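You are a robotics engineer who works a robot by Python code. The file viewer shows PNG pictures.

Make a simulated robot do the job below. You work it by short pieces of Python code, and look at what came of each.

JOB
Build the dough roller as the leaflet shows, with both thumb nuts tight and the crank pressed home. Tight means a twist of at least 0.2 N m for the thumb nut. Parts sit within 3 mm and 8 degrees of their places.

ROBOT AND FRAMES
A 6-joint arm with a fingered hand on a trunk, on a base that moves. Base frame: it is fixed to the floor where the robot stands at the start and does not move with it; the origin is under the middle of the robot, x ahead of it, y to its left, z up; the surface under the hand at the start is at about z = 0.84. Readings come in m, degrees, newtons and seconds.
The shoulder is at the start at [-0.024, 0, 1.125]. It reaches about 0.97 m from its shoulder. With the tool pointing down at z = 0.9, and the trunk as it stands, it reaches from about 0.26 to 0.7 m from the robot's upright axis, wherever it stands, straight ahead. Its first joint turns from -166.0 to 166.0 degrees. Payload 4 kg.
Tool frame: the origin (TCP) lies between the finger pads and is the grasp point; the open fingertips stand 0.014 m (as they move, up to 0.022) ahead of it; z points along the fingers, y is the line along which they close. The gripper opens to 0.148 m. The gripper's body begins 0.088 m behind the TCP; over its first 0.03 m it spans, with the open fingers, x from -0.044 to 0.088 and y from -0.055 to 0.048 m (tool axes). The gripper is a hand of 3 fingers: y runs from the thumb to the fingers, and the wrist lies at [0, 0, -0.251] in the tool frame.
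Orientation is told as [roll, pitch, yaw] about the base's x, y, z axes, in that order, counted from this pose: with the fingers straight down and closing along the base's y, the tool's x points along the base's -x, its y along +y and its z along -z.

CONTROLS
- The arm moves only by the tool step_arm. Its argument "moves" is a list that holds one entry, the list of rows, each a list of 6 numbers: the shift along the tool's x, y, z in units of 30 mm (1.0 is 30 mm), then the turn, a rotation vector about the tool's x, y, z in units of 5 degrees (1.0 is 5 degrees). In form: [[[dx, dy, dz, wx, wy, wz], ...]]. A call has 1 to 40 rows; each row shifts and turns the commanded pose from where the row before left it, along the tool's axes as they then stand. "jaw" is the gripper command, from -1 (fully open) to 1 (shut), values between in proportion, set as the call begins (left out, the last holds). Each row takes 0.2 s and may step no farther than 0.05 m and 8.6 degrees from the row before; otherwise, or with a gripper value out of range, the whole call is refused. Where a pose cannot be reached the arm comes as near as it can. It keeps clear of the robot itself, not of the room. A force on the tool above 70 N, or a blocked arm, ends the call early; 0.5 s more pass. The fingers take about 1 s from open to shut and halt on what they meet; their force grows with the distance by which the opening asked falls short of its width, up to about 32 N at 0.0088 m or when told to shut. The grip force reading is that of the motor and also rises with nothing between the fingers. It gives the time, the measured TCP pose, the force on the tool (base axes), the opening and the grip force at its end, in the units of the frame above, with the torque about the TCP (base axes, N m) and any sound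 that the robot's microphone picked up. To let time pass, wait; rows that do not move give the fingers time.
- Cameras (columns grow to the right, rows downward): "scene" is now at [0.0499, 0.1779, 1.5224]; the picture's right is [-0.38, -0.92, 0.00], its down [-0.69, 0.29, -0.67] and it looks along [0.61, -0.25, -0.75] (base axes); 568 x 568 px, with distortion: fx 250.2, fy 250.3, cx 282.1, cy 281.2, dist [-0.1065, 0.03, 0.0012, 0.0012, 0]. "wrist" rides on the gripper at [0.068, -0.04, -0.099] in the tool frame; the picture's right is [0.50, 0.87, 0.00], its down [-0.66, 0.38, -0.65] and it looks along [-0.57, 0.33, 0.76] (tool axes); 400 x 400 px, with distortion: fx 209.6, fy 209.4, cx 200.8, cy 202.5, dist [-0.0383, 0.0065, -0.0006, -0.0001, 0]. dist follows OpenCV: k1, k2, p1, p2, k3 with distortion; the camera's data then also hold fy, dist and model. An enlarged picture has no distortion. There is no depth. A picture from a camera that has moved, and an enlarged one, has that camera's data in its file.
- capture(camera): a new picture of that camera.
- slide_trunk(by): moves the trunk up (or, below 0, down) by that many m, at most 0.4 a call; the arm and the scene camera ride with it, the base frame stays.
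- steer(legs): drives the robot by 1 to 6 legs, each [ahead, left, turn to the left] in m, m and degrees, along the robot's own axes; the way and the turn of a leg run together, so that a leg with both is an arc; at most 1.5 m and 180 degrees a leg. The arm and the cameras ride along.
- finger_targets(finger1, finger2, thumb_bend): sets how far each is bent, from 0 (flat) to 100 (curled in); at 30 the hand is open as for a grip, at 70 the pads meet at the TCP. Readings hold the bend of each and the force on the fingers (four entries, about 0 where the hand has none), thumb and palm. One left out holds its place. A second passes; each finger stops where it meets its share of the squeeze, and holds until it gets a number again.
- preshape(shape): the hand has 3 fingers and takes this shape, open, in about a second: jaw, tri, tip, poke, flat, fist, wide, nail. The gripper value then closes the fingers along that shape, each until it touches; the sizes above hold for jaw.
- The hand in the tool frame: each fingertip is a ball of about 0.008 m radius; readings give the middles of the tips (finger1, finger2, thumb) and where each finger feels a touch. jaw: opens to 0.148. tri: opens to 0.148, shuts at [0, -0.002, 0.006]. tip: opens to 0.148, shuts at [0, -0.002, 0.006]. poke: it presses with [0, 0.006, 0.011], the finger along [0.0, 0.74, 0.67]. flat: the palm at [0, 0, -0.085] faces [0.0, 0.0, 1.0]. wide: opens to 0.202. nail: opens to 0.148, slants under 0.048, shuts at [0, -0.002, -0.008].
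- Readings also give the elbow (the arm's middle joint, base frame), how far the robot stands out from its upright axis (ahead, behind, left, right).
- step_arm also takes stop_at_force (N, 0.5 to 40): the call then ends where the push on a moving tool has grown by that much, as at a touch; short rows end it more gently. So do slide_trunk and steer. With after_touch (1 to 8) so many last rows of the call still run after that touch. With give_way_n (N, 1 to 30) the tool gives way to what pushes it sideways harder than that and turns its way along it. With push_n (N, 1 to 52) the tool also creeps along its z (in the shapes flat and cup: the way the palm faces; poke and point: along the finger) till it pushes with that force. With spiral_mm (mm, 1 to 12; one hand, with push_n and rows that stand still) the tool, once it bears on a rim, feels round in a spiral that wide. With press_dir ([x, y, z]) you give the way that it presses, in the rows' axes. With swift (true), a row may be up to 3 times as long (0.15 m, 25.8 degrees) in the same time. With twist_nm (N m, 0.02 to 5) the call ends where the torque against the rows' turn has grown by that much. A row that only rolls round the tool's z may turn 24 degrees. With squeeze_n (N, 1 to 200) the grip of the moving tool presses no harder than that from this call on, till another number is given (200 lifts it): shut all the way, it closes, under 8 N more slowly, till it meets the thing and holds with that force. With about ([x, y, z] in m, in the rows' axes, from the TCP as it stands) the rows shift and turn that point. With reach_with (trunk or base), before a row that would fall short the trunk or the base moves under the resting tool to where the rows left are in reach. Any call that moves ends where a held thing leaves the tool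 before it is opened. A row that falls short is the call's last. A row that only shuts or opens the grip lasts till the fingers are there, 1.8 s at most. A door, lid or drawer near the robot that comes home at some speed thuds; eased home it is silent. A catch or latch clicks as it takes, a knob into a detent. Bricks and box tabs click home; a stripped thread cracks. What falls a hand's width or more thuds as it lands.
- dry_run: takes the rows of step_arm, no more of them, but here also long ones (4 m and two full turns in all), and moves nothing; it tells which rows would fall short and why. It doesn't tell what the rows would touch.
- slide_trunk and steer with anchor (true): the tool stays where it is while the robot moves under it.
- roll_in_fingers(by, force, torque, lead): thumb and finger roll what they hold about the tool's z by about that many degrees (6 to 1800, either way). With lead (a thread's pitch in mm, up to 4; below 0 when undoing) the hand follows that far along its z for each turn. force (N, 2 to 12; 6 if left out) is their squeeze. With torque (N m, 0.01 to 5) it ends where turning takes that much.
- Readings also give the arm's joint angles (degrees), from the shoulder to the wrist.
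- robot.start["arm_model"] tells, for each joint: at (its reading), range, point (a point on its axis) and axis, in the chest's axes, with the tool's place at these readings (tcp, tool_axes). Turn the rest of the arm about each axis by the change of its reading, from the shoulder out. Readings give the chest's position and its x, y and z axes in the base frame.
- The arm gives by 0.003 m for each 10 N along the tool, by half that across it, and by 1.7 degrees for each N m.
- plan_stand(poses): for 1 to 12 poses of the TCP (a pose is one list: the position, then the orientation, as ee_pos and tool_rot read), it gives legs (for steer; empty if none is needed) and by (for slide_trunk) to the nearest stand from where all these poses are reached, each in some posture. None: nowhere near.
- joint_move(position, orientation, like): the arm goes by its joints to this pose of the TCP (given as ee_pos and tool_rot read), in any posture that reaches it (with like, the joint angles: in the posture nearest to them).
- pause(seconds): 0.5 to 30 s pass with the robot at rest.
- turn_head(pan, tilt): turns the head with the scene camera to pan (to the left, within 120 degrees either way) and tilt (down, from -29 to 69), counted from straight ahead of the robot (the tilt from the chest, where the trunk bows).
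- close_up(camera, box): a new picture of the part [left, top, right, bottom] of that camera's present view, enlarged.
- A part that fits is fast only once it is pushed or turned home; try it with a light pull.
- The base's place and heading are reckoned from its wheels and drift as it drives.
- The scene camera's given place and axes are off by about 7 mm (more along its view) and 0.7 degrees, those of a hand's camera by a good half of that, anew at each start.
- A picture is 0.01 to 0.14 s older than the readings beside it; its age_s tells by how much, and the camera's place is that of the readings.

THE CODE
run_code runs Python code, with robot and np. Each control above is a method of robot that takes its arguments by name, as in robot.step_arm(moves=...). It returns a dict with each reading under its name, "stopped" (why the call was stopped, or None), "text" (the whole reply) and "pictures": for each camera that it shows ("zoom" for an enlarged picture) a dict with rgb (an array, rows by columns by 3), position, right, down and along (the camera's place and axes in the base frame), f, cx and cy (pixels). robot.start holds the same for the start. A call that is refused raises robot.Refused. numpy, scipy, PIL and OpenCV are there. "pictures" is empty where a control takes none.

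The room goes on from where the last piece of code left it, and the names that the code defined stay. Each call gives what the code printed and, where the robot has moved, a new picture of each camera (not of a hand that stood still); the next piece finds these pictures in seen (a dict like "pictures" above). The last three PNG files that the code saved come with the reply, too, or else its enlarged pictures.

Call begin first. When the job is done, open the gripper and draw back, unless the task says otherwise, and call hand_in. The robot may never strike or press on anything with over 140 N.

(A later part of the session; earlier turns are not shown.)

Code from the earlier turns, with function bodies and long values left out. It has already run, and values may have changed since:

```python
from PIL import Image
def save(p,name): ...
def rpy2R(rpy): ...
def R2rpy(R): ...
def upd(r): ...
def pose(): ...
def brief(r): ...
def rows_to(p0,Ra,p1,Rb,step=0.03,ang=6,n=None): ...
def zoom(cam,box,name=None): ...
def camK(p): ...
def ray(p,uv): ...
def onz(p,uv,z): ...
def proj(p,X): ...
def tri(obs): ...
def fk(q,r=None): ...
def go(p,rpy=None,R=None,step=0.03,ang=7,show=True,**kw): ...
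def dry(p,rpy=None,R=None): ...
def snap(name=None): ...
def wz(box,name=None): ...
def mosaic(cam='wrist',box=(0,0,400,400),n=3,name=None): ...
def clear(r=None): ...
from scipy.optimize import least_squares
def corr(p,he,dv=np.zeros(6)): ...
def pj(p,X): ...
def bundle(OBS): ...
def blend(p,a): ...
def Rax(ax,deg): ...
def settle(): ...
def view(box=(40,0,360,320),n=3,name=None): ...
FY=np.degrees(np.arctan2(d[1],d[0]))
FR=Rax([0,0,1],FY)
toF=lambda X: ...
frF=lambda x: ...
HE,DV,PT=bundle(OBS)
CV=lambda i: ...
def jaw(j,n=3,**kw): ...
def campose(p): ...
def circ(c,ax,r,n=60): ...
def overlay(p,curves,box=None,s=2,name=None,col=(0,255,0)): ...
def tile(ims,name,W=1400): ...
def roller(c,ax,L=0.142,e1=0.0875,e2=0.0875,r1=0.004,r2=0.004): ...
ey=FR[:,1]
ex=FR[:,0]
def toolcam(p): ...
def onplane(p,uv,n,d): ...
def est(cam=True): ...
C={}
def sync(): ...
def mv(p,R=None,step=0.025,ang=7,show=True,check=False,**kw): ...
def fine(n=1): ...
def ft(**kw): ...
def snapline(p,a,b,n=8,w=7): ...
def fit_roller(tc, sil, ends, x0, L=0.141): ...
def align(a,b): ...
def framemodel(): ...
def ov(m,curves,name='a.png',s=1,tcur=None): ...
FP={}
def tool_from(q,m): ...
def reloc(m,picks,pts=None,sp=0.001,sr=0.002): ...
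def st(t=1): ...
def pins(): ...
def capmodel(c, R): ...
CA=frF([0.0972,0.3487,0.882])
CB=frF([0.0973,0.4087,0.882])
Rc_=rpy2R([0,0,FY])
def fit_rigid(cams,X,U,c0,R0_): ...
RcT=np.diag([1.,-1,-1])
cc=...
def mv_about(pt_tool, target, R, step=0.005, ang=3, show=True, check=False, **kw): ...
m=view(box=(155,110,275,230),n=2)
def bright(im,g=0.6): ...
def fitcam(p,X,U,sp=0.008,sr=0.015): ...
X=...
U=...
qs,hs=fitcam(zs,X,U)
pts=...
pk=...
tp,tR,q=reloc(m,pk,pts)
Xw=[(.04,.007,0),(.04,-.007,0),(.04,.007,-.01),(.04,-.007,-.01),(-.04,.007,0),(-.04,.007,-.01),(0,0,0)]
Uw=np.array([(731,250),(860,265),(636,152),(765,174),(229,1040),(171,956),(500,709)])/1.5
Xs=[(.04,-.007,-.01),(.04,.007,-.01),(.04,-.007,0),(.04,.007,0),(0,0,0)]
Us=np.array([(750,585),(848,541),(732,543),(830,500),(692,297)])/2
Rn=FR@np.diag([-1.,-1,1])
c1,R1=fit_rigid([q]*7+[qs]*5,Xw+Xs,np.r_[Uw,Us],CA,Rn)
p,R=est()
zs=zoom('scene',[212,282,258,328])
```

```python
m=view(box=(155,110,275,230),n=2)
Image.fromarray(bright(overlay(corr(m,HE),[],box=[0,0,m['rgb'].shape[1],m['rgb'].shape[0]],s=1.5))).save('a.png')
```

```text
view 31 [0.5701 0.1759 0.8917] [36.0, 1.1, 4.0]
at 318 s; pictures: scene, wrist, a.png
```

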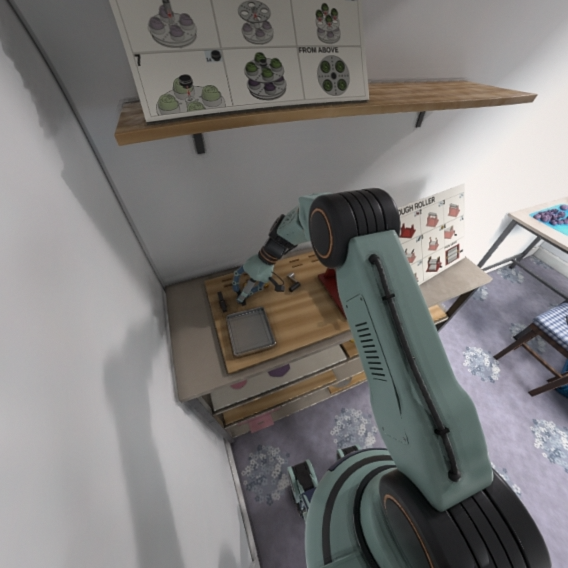

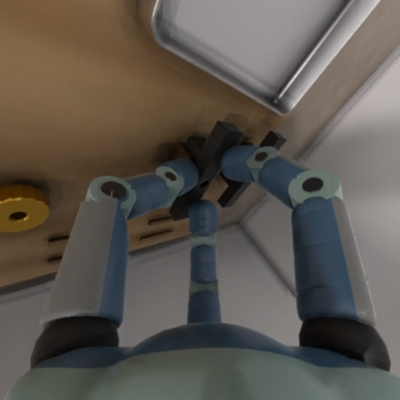

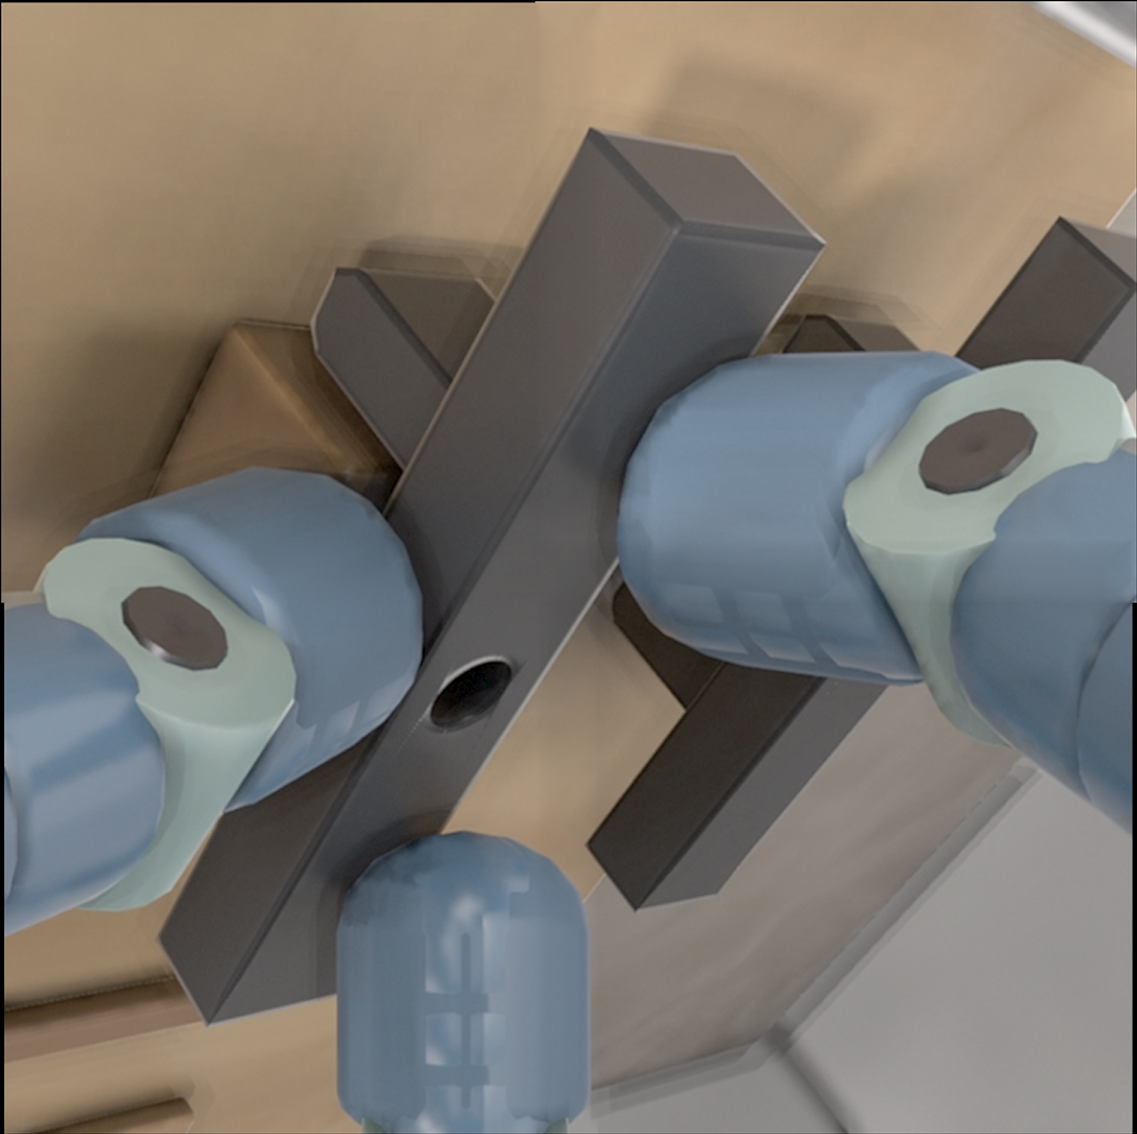

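```python
pk={k:np.array(v)/1.5 for k,v in dict(c=(637,910),d=(718,893),e=(1060,217),g=(586,846),h=(232,320)).items()}
tp,tR,q=reloc(m,pk,pts)
Uw=np.array([(679,225),(826,244),(590,127),(735,153),(208,1025),(157,940),(472,694)])/1.5
c1,R1=fit_rigid(q,Xw,Uw,CA,Rn);print(toF(c1)*1000,toF(c1-R1[:,2]*0.01)*1000)
Us=np.array([(752,593),(852,556),(743,548),(843,511),(698,313)])/2
c1,R1=fit_rigid([q]*7+[qs]*5,Xw+Xs,np.r_[Uw,Us],CA,Rn);print(toF(c1)*1000,toF(c1-R1[:,2]*0.01)*1000)
print(toF(tp+tR@np.array([-0.0026,-0.0127,0.0134]))*1000)
```

```text
dv [-0.08 -1.17  0.7 ] [ 0.06  0.01 -0.07] res [[0.2, 1.3], [-0.4, 1.7], [0.0, 0.6], [0.3, -1.3], [-0.1, -1.7]]
c [570.8 181.9 884.9] rot [0.7 0.5 2.6] res [ 0.8 -0.2 -0.4  0.1 -0.8  0.1  0.5  0.1  0.2  1.5  0.1 -1.  -0.5 -0.3]
[ 97.3018 347.9563 884.8781] [ 97.2274 348.0851 874.8792]
c [570.6 181.3 885.3] rot [0.5 0.8 3. ] res [ 0.3  1.1  0.3  0.2 -1.7  0.1  0.8 -0.9  0.1  1.8 -0.  -1.1 -0.9  0.7 -0.4  1.2  0.5  2.  -0.2  0.6  1.2  1.3 -0.3  0.2]
[ 97.0291 347.4222 885.2746] [ 96.8955 347.5201 875.276 ]
[ 97.6752 338.6539 874.861 ]
at 318 s; pictures: none, as the robot has not moved
```

```python
r=mv(C['p']+[0,0,0.0015],step=0.001,show=False)
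ft(finger1=56,finger2=56,thumb_bend=61);st(0.5)
r=mv(C['p']+[0,-0.003,0.03],step=0.005)
r=mv(CA+[0,0,0.03],Rc_,step=0.005,ang=5);fine()
m=view(box=(110,20,330,260),n=2);ov(m,capmodel(CA,FR));
```

```text
bend [56.0, 56.0, 61.0] tips [[0.0298, 0.0151, 0.0059], [-0.0288, 0.0174, 0.0061], [0.0006, -0.0254, 0.0053]] ff [0.0, 0.0, 0.0, 0.1, 0.1, 0.0] F [0.6, 0.0, -0.4] gf 0.0 touch None
F [-0.08, -0.3, 0.17] T [-0.01, -0.03, -0.02] ff [0.0, 0.0, 0.0, 0.1, 0.0, 0.1] touch None tips [[0.0306, 0.0161, 0.0064], [-0.0288, 0.0174, 0.0061], [0.0006, -0.0254, 0.0053]] [56.0, 56.0, 61.0]
pos [0.5708, 0.174, 0.921] rot [36.0, 1.2, 4.0] F [-0.5, -0.3, -0.9] T [-0.03, -0.01, 0.02] w 0.0361 gf 0.0 stop None
pos [0.5728, 0.1827, 0.9091] rot [0.0, 0.2, 6.6] F [0.4, 1.2, 0.1] T [0.0, -0.03, 0.0] w 0.0361 gf 0.0 stop None
err [ 1.4  0.1 -1.5] [ 0.13  0.13 -0.06]
view 32 [0.5706 0.1826 0.9108] [0.1, 0.1, 6.6]
at 325 s; pictures: scene, wrist, a.png
```

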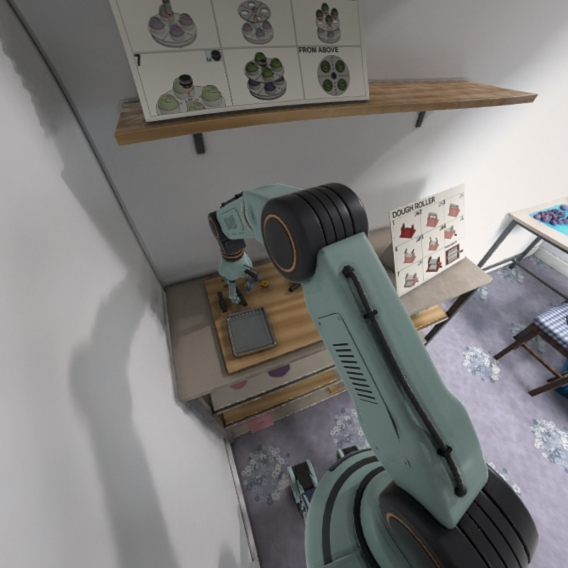

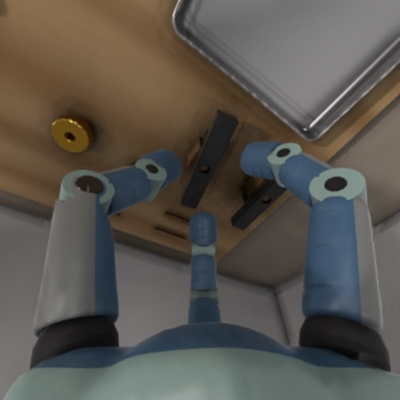

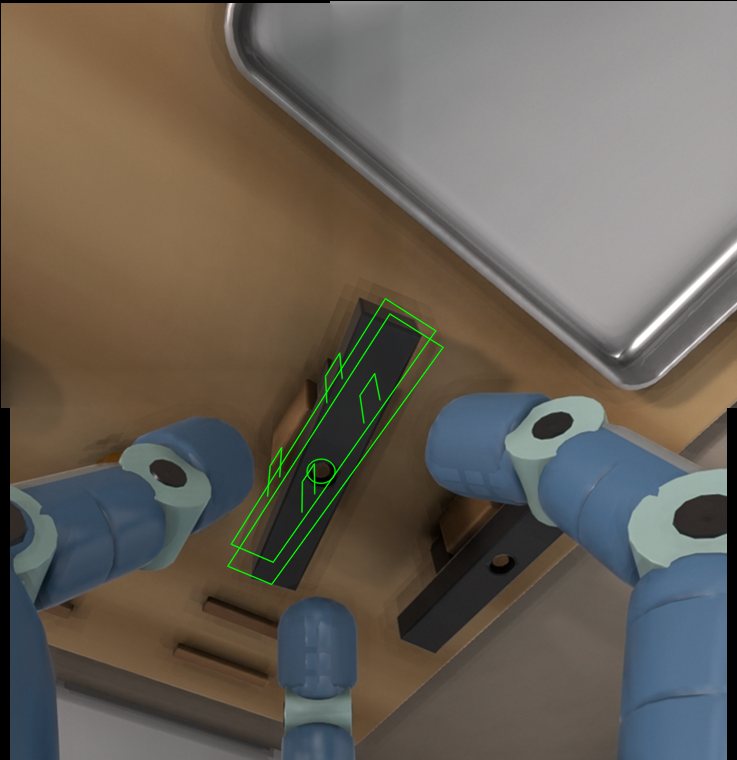

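```python
def grip_cap(Cx,Rg):
    y=Rg[:,1]
    tg=Cx+[0,0,0.0022]+y*0.003
    mv(tg+[0,0,0.004],Rg,step=0.005,stop_at_force=3);settle();sync();print(C['p']-tg)
    mv(tg,Rg,step=0.002);settle();print(est()[0]-tg)
    ft(finger1=64,finger2=64,thumb_bend=68.5);st(1.5)
ft(finger1=54,finger2=54,thumb_bend=58)
grip_cap(CA,rpy2R([0,0,FY+3]))
zoom('wrist',[150,110,270,240],'a.png');
```

```text
bend [54.0, 54.0, 57.0] tips [[0.0334, 0.0192, 0.0057], [-0.0337, 0.0185, 0.0053], [-0.0001, -0.0325, 0.0057]] ff [0.0, 0.0, 0.0, 0.0, 0.1, 0.0] F [0.2, -0.1, 0.4] gf 0.1 touch None
pos [0.5689, 0.1839, 0.8845] rot [0.2, 0.3, 9.8] F [0.4, -0.4, 0.3] T [0.0, 0.01, 0.03] w 0.0451 gf 0.0 stop None
[-0.0015 -0.0015  0.002 ]
pos [0.5695, 0.1875, 0.8854] rot [-0.2, -0.2, 9.8] F [-1.0, -0.4, -0.1] T [-0.02, 0.02, 0.02] w 0.0451 gf 0.1 stop None
[-0.0002  0.0015  0.0019]
bend [64.0, 64.0, 68.0] tips [[0.0151, 0.0114, 0.006], [-0.0147, 0.0112, 0.0051], [0.0003, -0.0124, 0.0065]] ff [3.6, 4.3, 0.0, 0.1, 11.7, 0.0] F [0.7, -2.6, 1.3] gf 10.0 touch [[0.015, 0.0056, 0.0067], [-0.0155, 0.006, 0.006], [0.0002, -0.0078, 0.0067]]
F [0.68, -3.34, 0.41] T [-0.01, 0.01, 0.0] ff [6.6, 6.9, 0.0, 0.0, 17.4, 0.0] touch [[0.0139, 0.0052, 0.0058], [-0.0144, 0.005, 0.0061], [-0.0004, -0.0088, 0.0071]] tips [[0.0142, 0.0112, 0.006], [-0.015, 0.0102, 0.0059], [0.0003, -0.0124, 0.0065]] [65.0, 64.0, 68.0]
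at 332 s; pictures: scene, wrist, a.png
```

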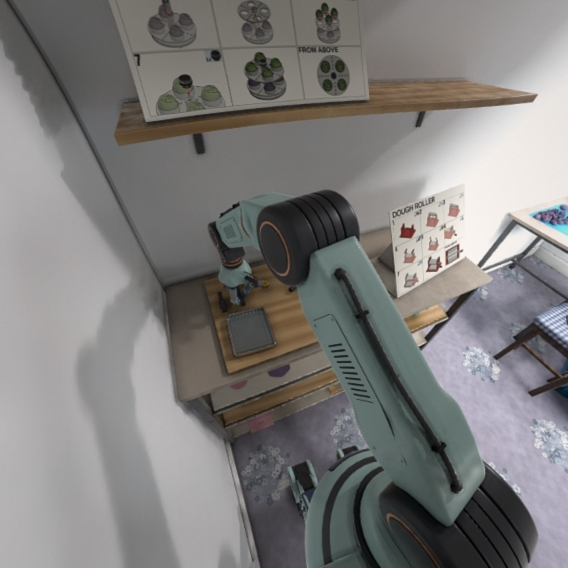

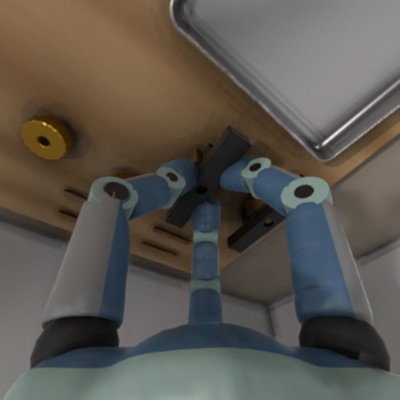

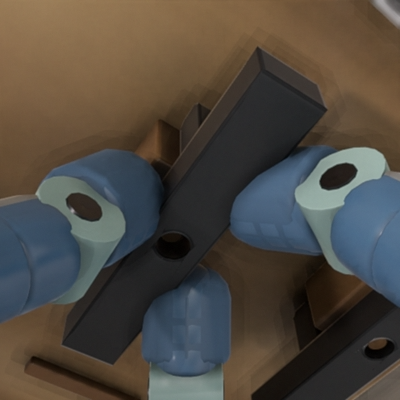

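```python
r=mv(C['p']-ey*0.0018,step=0.001);st()
r=mv(C['p']+[0,0,0.005],step=0.0015);st()
r=mv(C['p']+[0,0,0.006],step=0.0015);st(2)
m=view(box=(155,110,275,230),n=2)
Image.fromarray(bright(overlay(corr(m,HE),[],box=[0,0,m['rgb'].shape[1],m['rgb'].shape[0]],s=1.5))).save('a.png')
```

```text
pos [0.5693, 0.1854, 0.8863] rot [0.0, -0.3, 9.8] F [1.1, -1.3, -0.4] T [-0.01, -0.02, 0.01] w 0.0123 gf 15.2 stop None
F [0.02, -0.67, 0.22] T [-0.03, 0.01, 0.01] ff [7.2, 7.7, 0.1, 0.0, 15.2, 0.1] touch [[0.0134, 0.0061, 0.0058], [-0.015, 0.006, 0.0056], [-0.0002, -0.0077, 0.0063]] tips [[0.0142, 0.0112, 0.006], [-0.0153, 0.0101, 0.0058], [0.0003, -0.0124, 0.0065]] [65.0, 64.0, 68.0]
pos [0.5704, 0.1845, 0.8896] rot [0.0, -0.3, 9.8] F [-0.6, -0.6, 0.0] T [0.01, 0.05, -0.01] w 0.016 gf 7.3 stop None
F [-0.04, -0.71, 0.11] T [-0.03, 0.01, 0.0] ff [3.1, 3.5, 0.1, 0.0, 7.5, 0.0] touch [[0.0106, 0.0058, 0.0046], [-0.0124, 0.0055, 0.0069], [0.0002, -0.007, 0.0053]] tips [[0.0107, 0.011, 0.0037], [-0.0114, 0.0097, 0.0048], [0.0003, -0.0131, 0.0061]] [67.0, 67.0, 67.0]
pos [0.5707, 0.185, 0.8967] rot [0.0, -0.3, 9.8] F [-1.3, -0.2, -0.4] T [0.01, 0.0, -0.03] w 0.018 gf 6.9 stop None
F [0.04, 0.07, -0.15] T [0.0, -0.03, 0.03] ff [3.5, 3.8, 0.0, 0.1, 7.2, 0.1] touch [[0.0252, 0.0063, 0.0078], [-0.0219, 0.0095, 0.008], [0.0003, -0.0051, 0.0083]] tips [[0.0248, 0.0107, 0.0092], [-0.0228, 0.0117, 0.0078], [0.0005, -0.011, 0.0079]] [59.0, 60.0, 69.0]
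view 33 [0.5707 0.185  0.8967] [0.0, -0.3, 9.8]
at 340 s; pictures: scene, wrist, a.png
```

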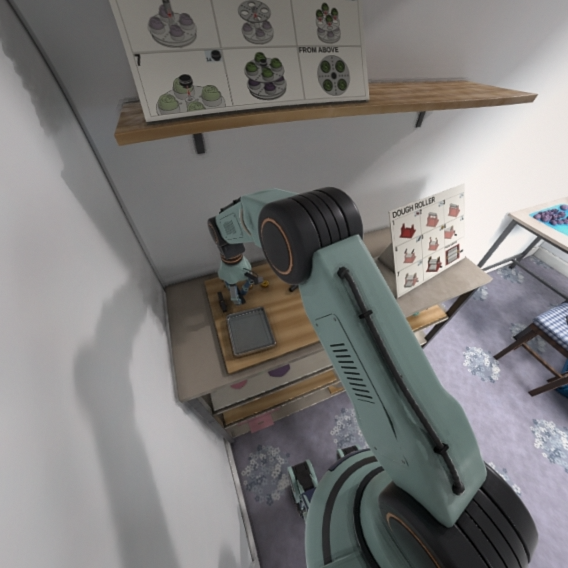

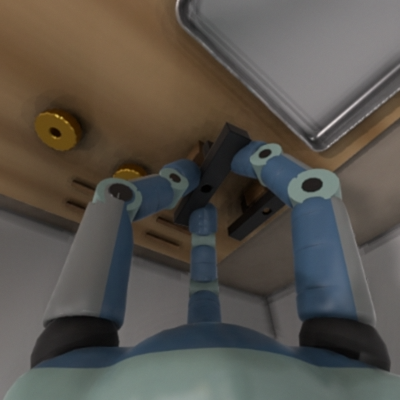

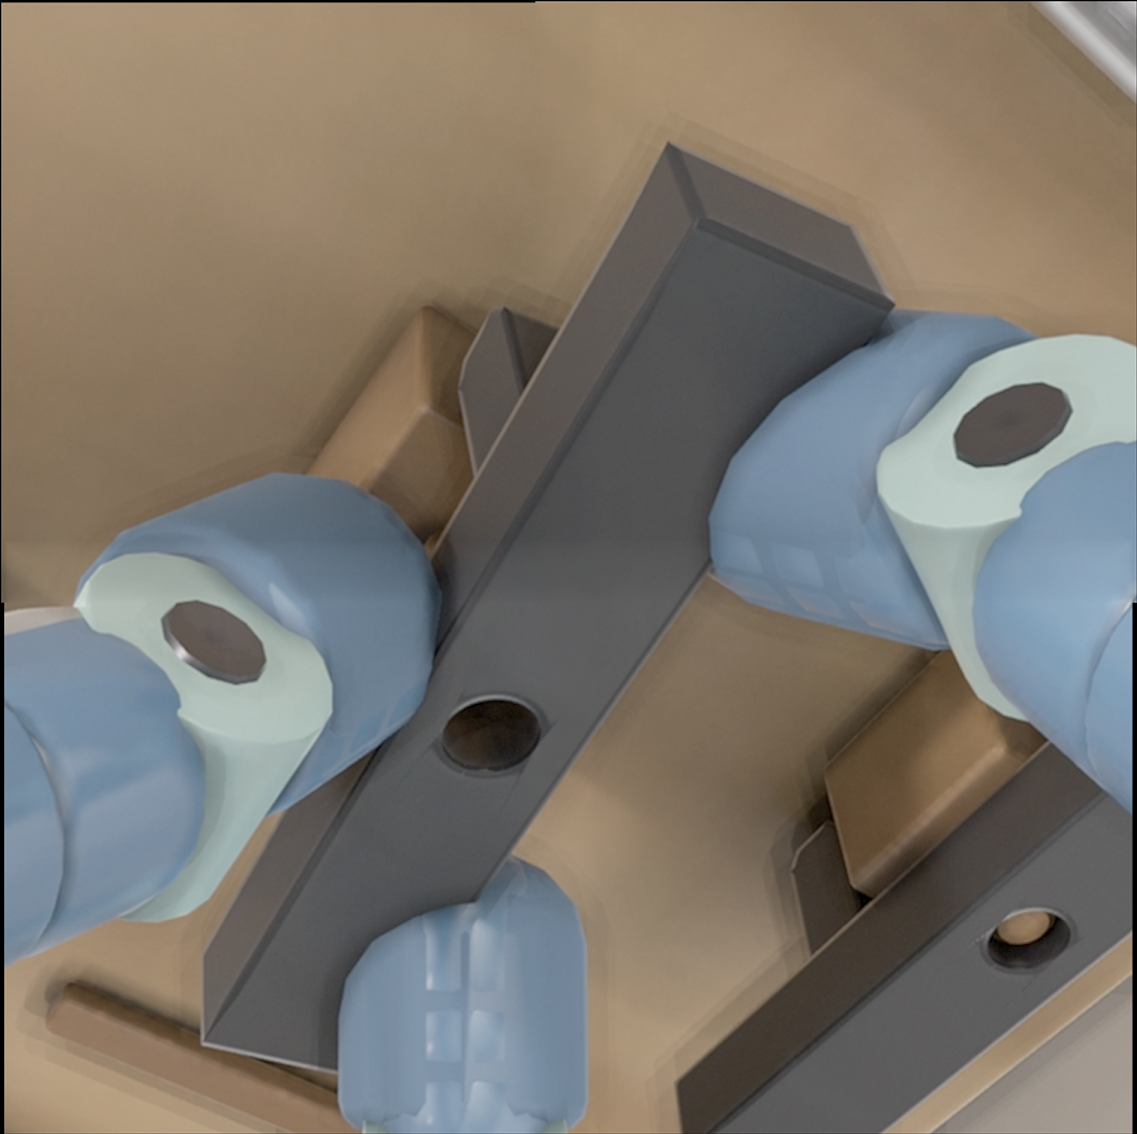

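```python
tc=toolcam(m)
Uw=np.array([(698,219),(896,303),(668,141),(850,227),(202,1045),(204,960),(491,735)])/1.5
cc,cR=fit_rigid(tc,Xw,Uw,[0,0,0.005],RcT)
r=mv(C['p']+[0,0,0.02],step=0.004);st(3)
m=view(box=(155,110,275,230),n=2)
Image.fromarray(bright(overlay(toolcam(m),capmodel(cc,cR),box=[0,0,m['rgb'].shape[1],m['rgb'].shape[0]],s=1.5))).save('a.png')
```

```text
c [-0.3  1.5  4.7] rot [ 6.7  1.2 -4.2] res [ 0.3 -1.3 -2.1  0.7 -0.5  0.4  1.1 -0.2  0.6  0.8 -1.1 -1.5  0.6  0.3]
pos [0.5709, 0.1834, 0.9167] rot [0.0, -0.4, 9.8] F [0.2, -0.2, 0.1] T [0.01, 0.0, 0.01] w 0.018 gf 7.2 stop None
F [-0.08, -0.02, -0.02] T [0.0, 0.0, 0.0] ff [3.5, 3.8, 0.1, 0.0, 7.3, 0.1] touch [[0.0249, 0.0059, 0.0087], [-0.0221, 0.0099, 0.0073], [0.0003, -0.0052, 0.007]] tips [[0.0248, 0.0107, 0.0092], [-0.0228, 0.0117, 0.0078], [0.0005, -0.011, 0.0079]] [59.0, 60.0, 69.0]
view 34 [0.5708 0.1834 0.9164] [0.0, -0.3, 9.8]
at 345 s; pictures: scene, wrist, a.png
```

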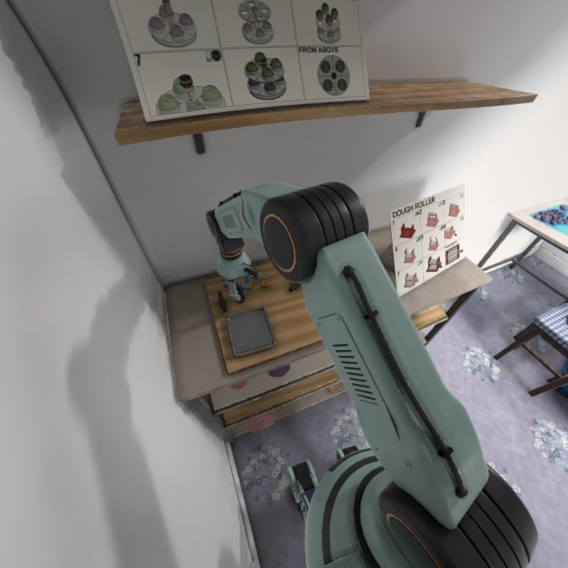

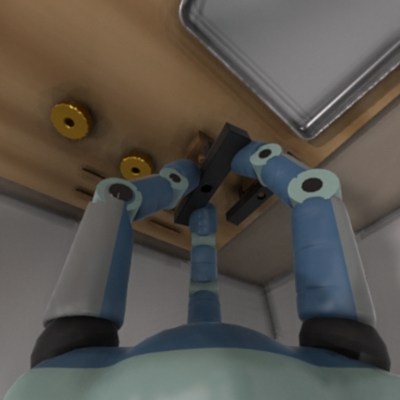

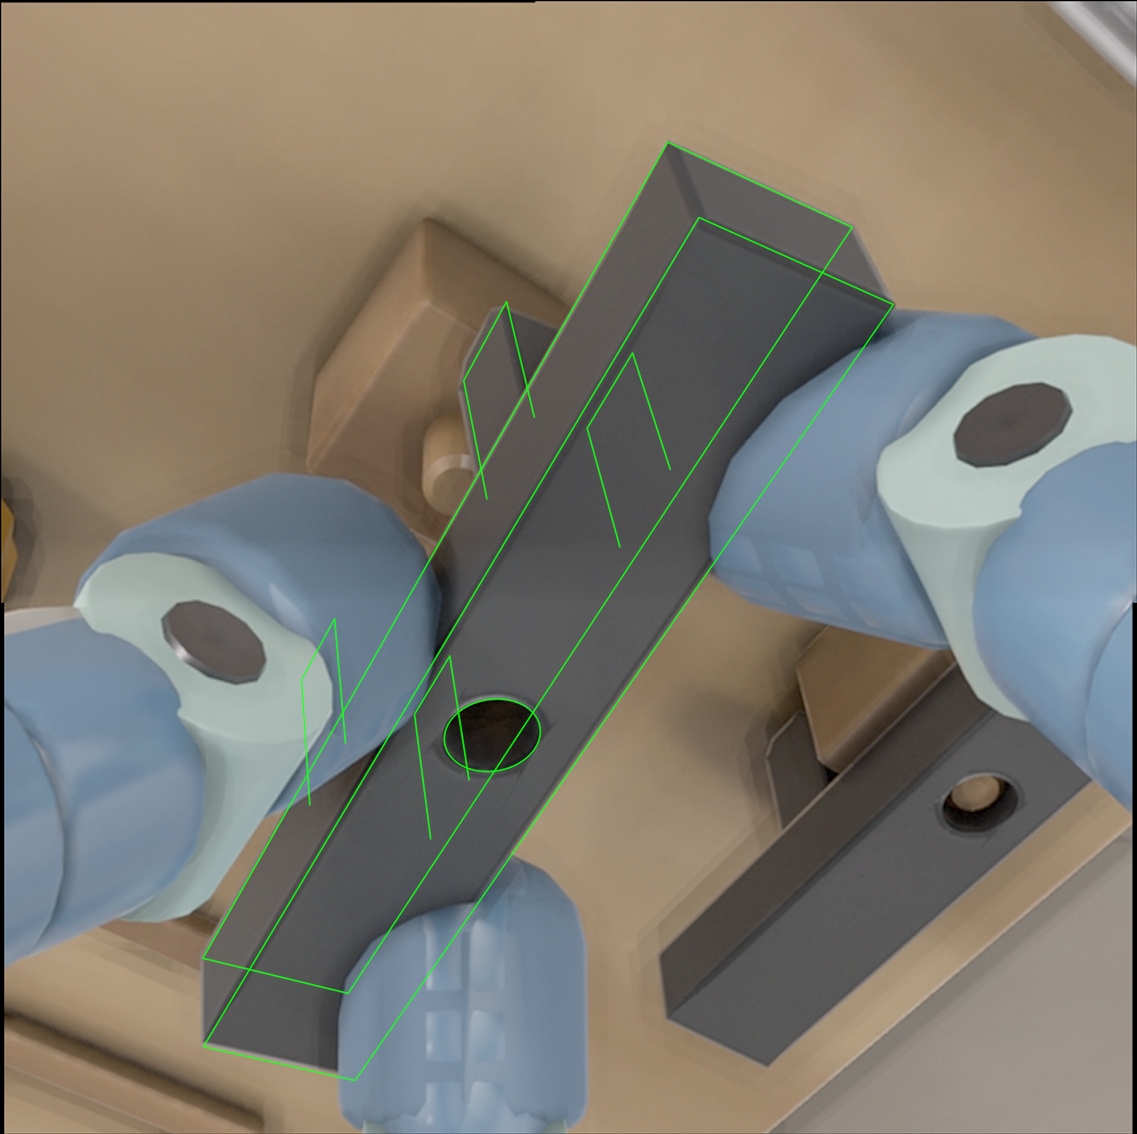

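```python
Xw=[(.0398,.0069,0),(.0398,-.0069,0),(.0398,.0069,-.0098),(.0398,-.0069,-.0098),(-.0398,.0069,0),(-.0398,.0069,-.0098),(0,0,0)]
cc,cR=fit_rigid(tc,Xw,Uw,[0,0,0.005],RcT)
Rcap=FR@Rax([0,0,1],90)   # cap long axis along +yF
Rw=Rcap@cR.T;print(R2rpy(Rw))
r=mv(C['p']+[0,0,0.085],step=0.012,check=True)
r=mv_about(cc,frF([0.078,0.0,1.01]),Rw,step=0.012,ang=4,check=True);print(clear())
r=mv_about(cc,frF([0.078,0.0,0.984]),Rw,step=0.005,stop_at_force=2);fine();st()
m=view(box=(140,80,300,260),n=2)
ov(m,framemodel(),tcur=capmodel(cc,cR)[:3],s=1.5);zs=zoom('scene',[315,235,365,285],'b.png')
```

```text
c [0.2 1.2 3.9] rot [ 6.8  1.4 -4.3] res [ 0.3 -1.  -2.6  0.3 -0.1  0.7  1.  -0.4  0.8  0.6 -0.9 -1.1  0.1  0.4]
[  6.8959  -1.1632 -87.7154]
pos [0.5697, 0.1841, 1.0021] rot [0.0, -0.3, 9.8] F [-1.3, -0.8, 0.0] T [0.02, 0.02, -0.03] w 0.018 gf 7.3 stop None
pos [0.5906, -0.1649, 1.0154] rot [7.3, -1.4, -87.6] F [-0.2, -0.3, 0.4] T [0.04, 0.01, 0.03] w 0.0181 gf 7.2 stop None
0.051
pos [0.5911, -0.1655, 0.9889] rot [7.2, -1.4, -87.6] F [0.0, 1.3, -0.3] T [0.03, -0.02, 0.01] w 0.0181 gf 6.7 stop None
err [1.3 0.5 1.1] [-0.27 -0.28  0.18]
F [-0.07, 0.15, -0.12] T [0.0, 0.0, 0.0] ff [3.5, 3.8, 0.1, 0.0, 7.3, 0.0] touch [[0.025, 0.0062, 0.0079], [-0.022, 0.0099, 0.0079], [-0.0002, -0.0054, 0.0067]] tips [[0.0248, 0.0107, 0.0092], [-0.0217, 0.0129, 0.0082], [0.0005, -0.011, 0.0079]] [59.0, 60.0, 69.0]
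view 35 [ 0.5892 -0.1654  0.9873] [6.8, -0.8, -88.0]
at 357 s; pictures: scene, wrist, a.png, b.png
```

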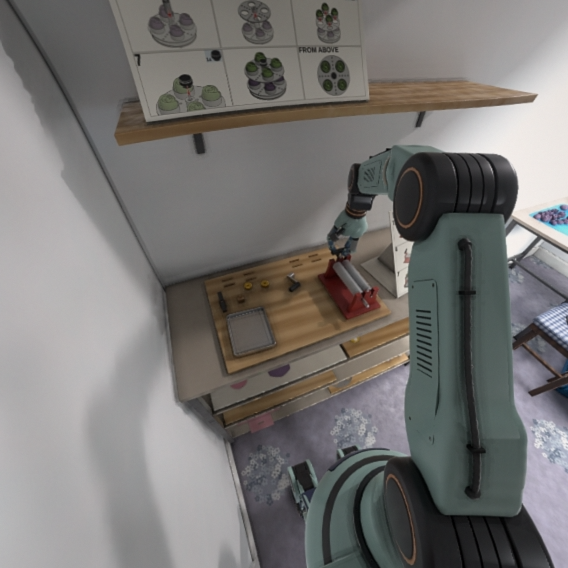

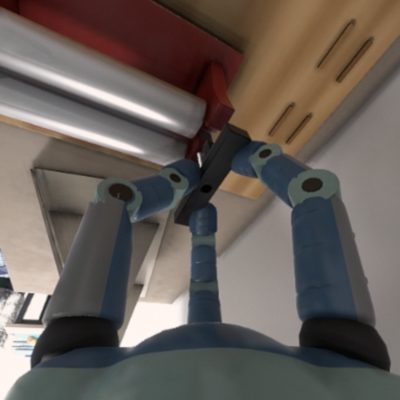

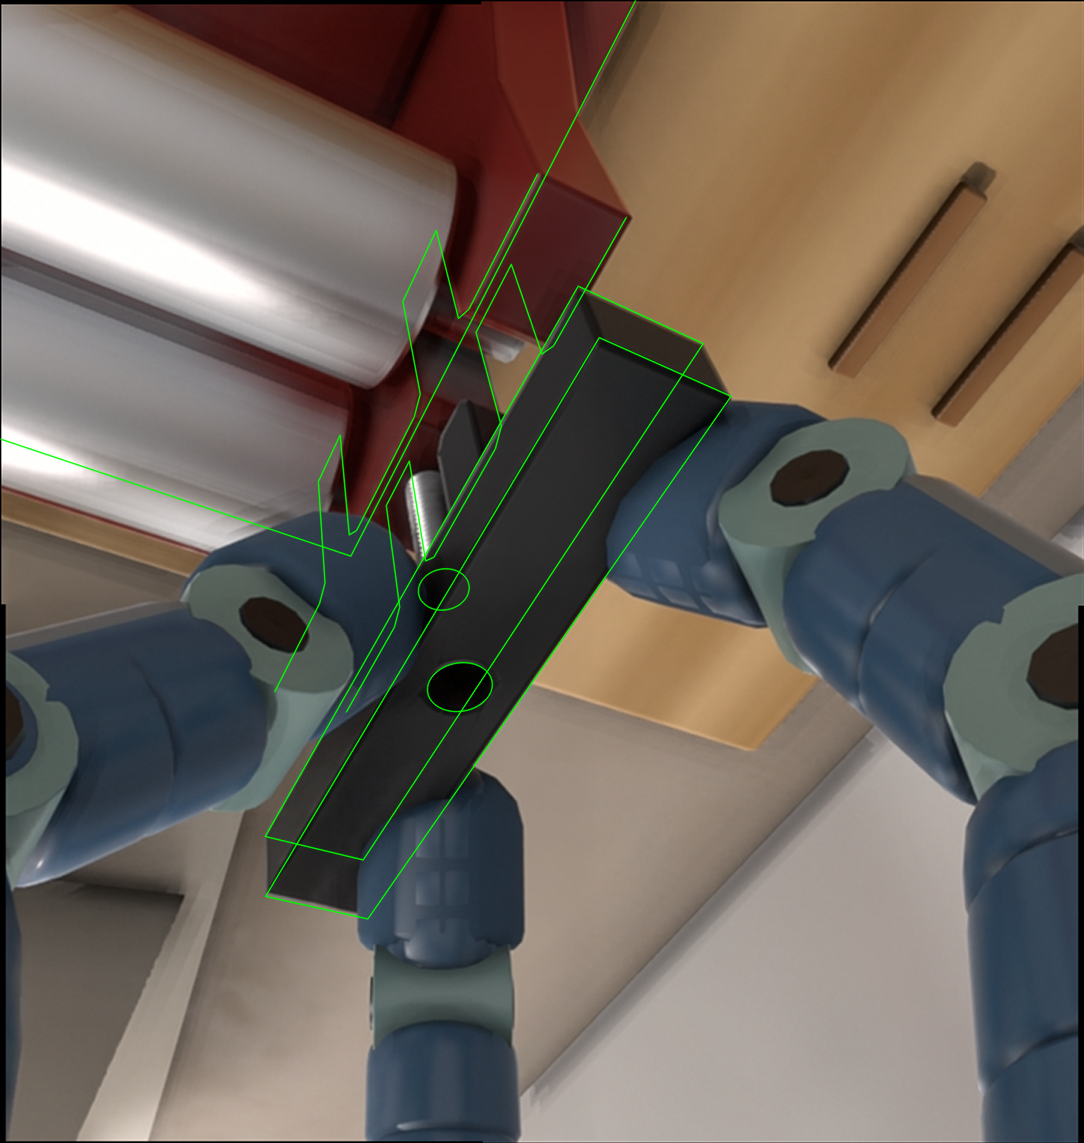

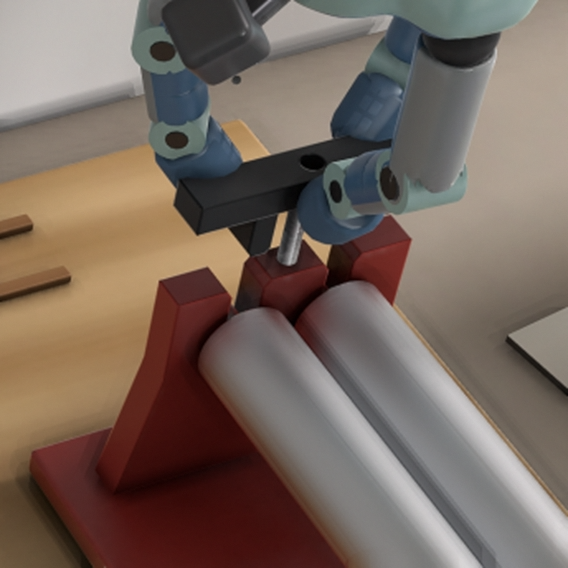

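```python
FP['sFb']=frF([0.078,0,0.9452]);FP['sNb']=frF([-0.078,0,0.9452])
tp,tR,q=reloc(m,{k:np.array(v)/1.5 for k,v in dict(FiF=(540,172),FoF=(632,217),sFb=(427,490)).items()})
print('wrist only',toF(tp+tR@cc)*1000,'est',toF(est()[0]+est()[1]@cc)*1000)
z2=dict(zs)
qs,hs2=fitcam(z2,[FP[k] for k in('FoF','FiF','FiB','sFb','bFf')],[(159,281),(176,303),(411,239),(287,260),(31,452)])
Uw2=pj(toolcam(m),[cc+cR@np.array(x) for x in Xw])
Xs=[(.0398,-.0069,0),(.0398,.0069,0),(.0398,.0069,-.0098),(.0398,-.0069,-.0098),(0,0,0)];Us=[(178,179),(201,205),(196,235),(174,206),(314,162)]
c1,R1=fit_rigid([q]*7+[qs]*5,Xw+Xs,np.r_[Uw2,Us],frF([.078,0,.984]),Rcap);print(toF(c1)*1000,toF(c1-R1[:,2]*0.01)*1000)
overlay(qs,framemodel()+capmodel(c1,R1)[:3],box=[0,0,568,568],s=2,name='a.png');
```

```text
dv [ 0.07 -0.42 -0.84] [-0.  0. -0.] res [[0.8, 1.0], [-1.5, -0.2], [0.3, -1.0]]
wrist only [ 77.7462  -0.2077 983.902 ] est [ 77.8174   0.3323 984.2246]
cam [5.7 8.7 6.9] [-0.19  0.15 -0.34] [[-0.3, -0.5], [1.4, 2.4], [0.0, -0.0], [-0.7, -0.3], [0.1, -0.2]]
c [ 591.8 -166.3  983.7] rot [ 0.2  0.4 -0.3] res [ 0.3  0.1 -0.1 -0.1 -0.1  0.2 -0.4 -0.  -0.  -0.  -0.3 -0.   0.1 -0.2  0.1 -0.1  0.7  3.9  0.3 -0.3 -1.  -1.2 -2.4 -0.5]
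[ 77.8312  -0.2949 983.7146] [ 77.7705  -0.2566 973.7148]
at 357 s; pictures: a.png
```

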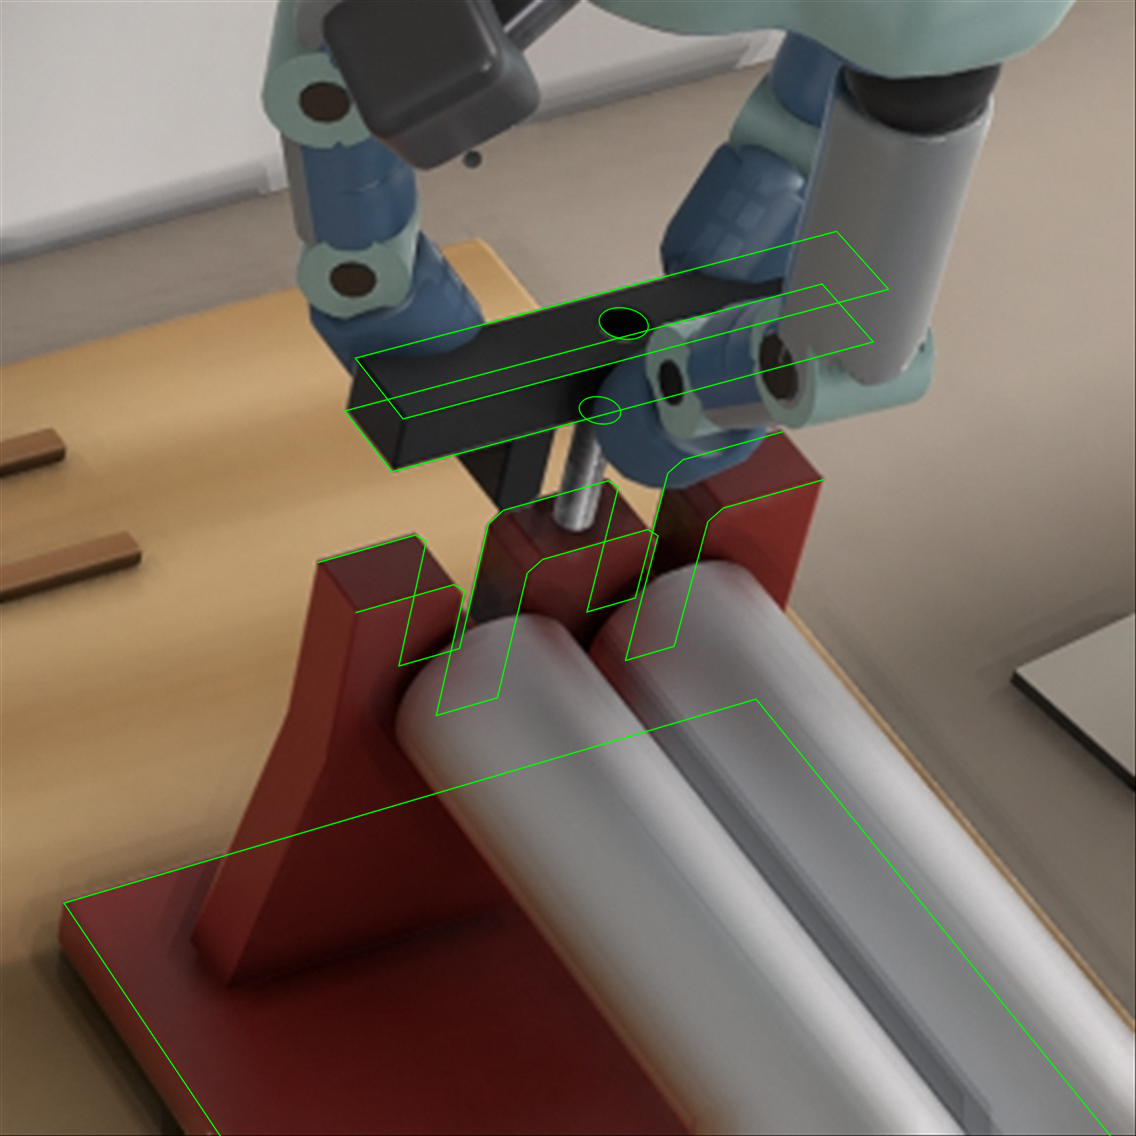

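```python
def capat(): 
    p,R=est();x=toF(p+R@cc)*1000;print('cap',x);return x
r=mv(C['p']+[0,0,-0.014],step=0.0015,stop_at_force=2);st();x=capat()
if not r['stopped']:
    r=mv(C['p']+[0,0,-0.017],step=0.0015,stop_at_force=2);st();x=capat()
zoom('scene',[315,235,365,285],'b.png');zoom('wrist',[140,90,290,240],'a.png');
```

```text
pos [0.5883, -0.1662, 0.9725] rot [6.8, -0.8, -88.0] F [-0.2, -0.5, 1.3] T [0.0, 0.01, 0.02] w 0.018 gf 7.4 stop None
F [0.09, -0.12, 0.09] T [0.03, 0.01, -0.03] ff [3.5, 3.8, 0.0, 0.0, 7.4, 0.0] touch [[0.0248, 0.0056, 0.0079], [-0.0223, 0.0096, 0.0081], [-0.0002, -0.0062, 0.0074]] tips [[0.0248, 0.0107, 0.0092], [-0.0217, 0.0129, 0.0082], [0.0, -0.0108, 0.0056]] [59.0, 60.0, 69.0]
cap [ 76.8422   0.5395 970.4198]
pos [0.5892, -0.1667, 0.9651] rot [6.9, -0.9, -88.1] F [2.0, -0.2, -0.4] T [-0.03, -0.04, 0.0] w 0.0185 gf 3.9 stop stopped in row 8: the force on the tool changed by as much as was asked; the commanded pose now lies on the row's line, as far along as the tool got
F [1.1, -0.74, -0.32] T [-0.03, 0.01, -0.02] ff [2.0, 1.8, 0.0, 0.0, 4.0, 0.0] touch [[0.0252, 0.0043, 0.0092], [-0.015, 0.0125, 0.0074], [0.001, -0.0058, 0.0085]] tips [[0.026, 0.0084, 0.0087], [-0.014, 0.0153, 0.0084], [-0.0006, -0.0109, 0.0067]] [59.0, 63.0, 70.0]
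cap [ 77.3504  -0.4798 962.3671]
at 364 s; pictures: scene, wrist, b.png, a.png
```

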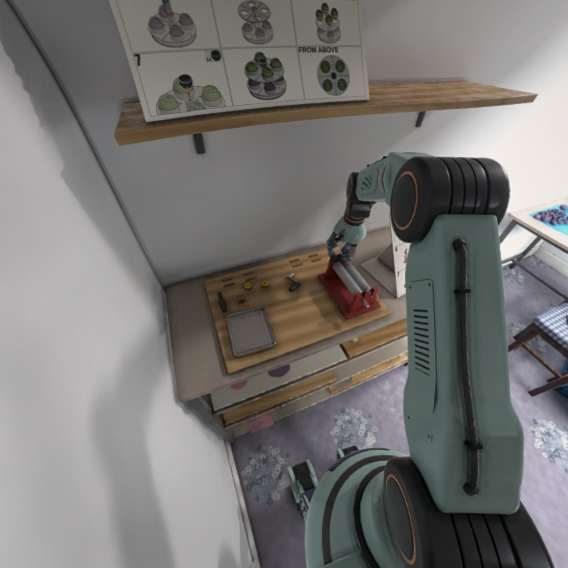

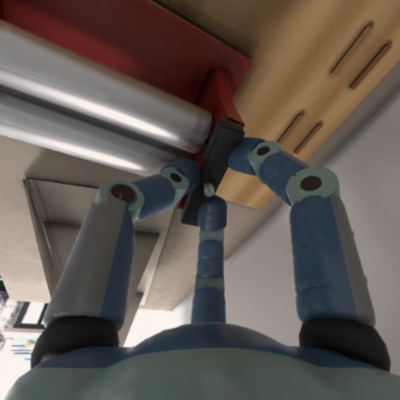

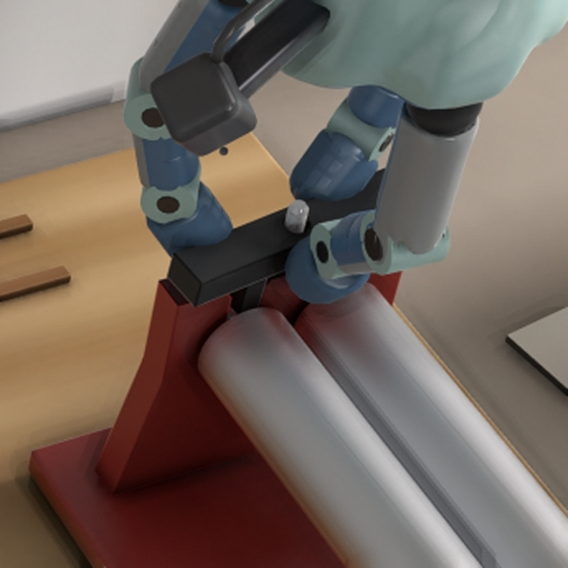

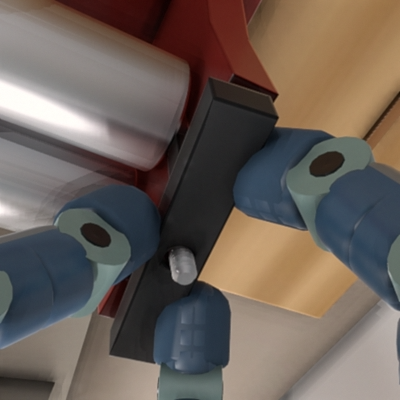

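```python
r=mv(C['p']+[0,0,-0.004],step=0.0015,stop_at_force=3);st(0.5);x=capat()
ft(finger1=52,finger2=52,thumb_bend=58);st(0.5)
r=mv(C['p']+[0,0,0.045],step=0.008)
m=view(box=(120,60,300,240),n=2)
ov(m,capmodel(frF([0.078,0,0.955]),Rcap)[:3],s=1.5);zs=zoom('scene',[315,235,365,285],'b.png')
```

```text
pos [0.5899, -0.1662, 0.9626] rot [6.9, -0.8, -88.1] F [0.9, 0.9, 1.4] T [0.01, -0.04, -0.04] w 0.0181 gf 2.6 stop stopped in row 3: the force on the tool changed by as much as was asked; the commanded pose now lies on the row's line, as far along as the tool got
F [0.9, 0.1, 1.63] T [0.02, 0.0, -0.08] ff [3.3, 1.0, 0.0, 0.0, 2.7, 0.0] touch [[0.0268, 0.0034, 0.0112], [-0.0103, 0.0109, 0.0079], [0.0011, -0.0051, 0.0069]] tips [[0.0262, 0.0071, 0.0091], [-0.0087, 0.0156, 0.0082], [-0.0002, -0.0122, 0.0071]] [59.0, 65.0, 69.0]
cap [ 77.4715  -0.1787 959.9694]
bend [52.0, 52.0, 57.0] tips [[0.0359, 0.0196, 0.0063], [-0.0351, 0.0213, 0.0072], [0.0, -0.0326, 0.0059]] ff [0.0, 0.0, 0.0, 0.0, 0.0, 0.0] F [-0.2, -0.9, -1.4] gf 0.1 touch None
F [-0.28, 0.04, -0.22] T [0.01, -0.01, 0.03] ff [0.0, 0.0, 0.0, 0.1, 0.0, 0.1] touch None tips [[0.0359, 0.0196, 0.0063], [-0.0351, 0.0213, 0.0072], [0.0, -0.0326, 0.0059]] [52.0, 52.0, 57.0]
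pos [0.5894, -0.1666, 1.0079] rot [6.9, -1.0, -88.0] F [-0.1, 0.1, 0.4] T [0.0, -0.05, 0.01] w 0.0487 gf 0.2 stop None
view 36 [ 0.5895 -0.1665  1.0076] [6.9, -1.0, -88.0]
at 370 s; pictures: scene, wrist, a.png, b.png
```

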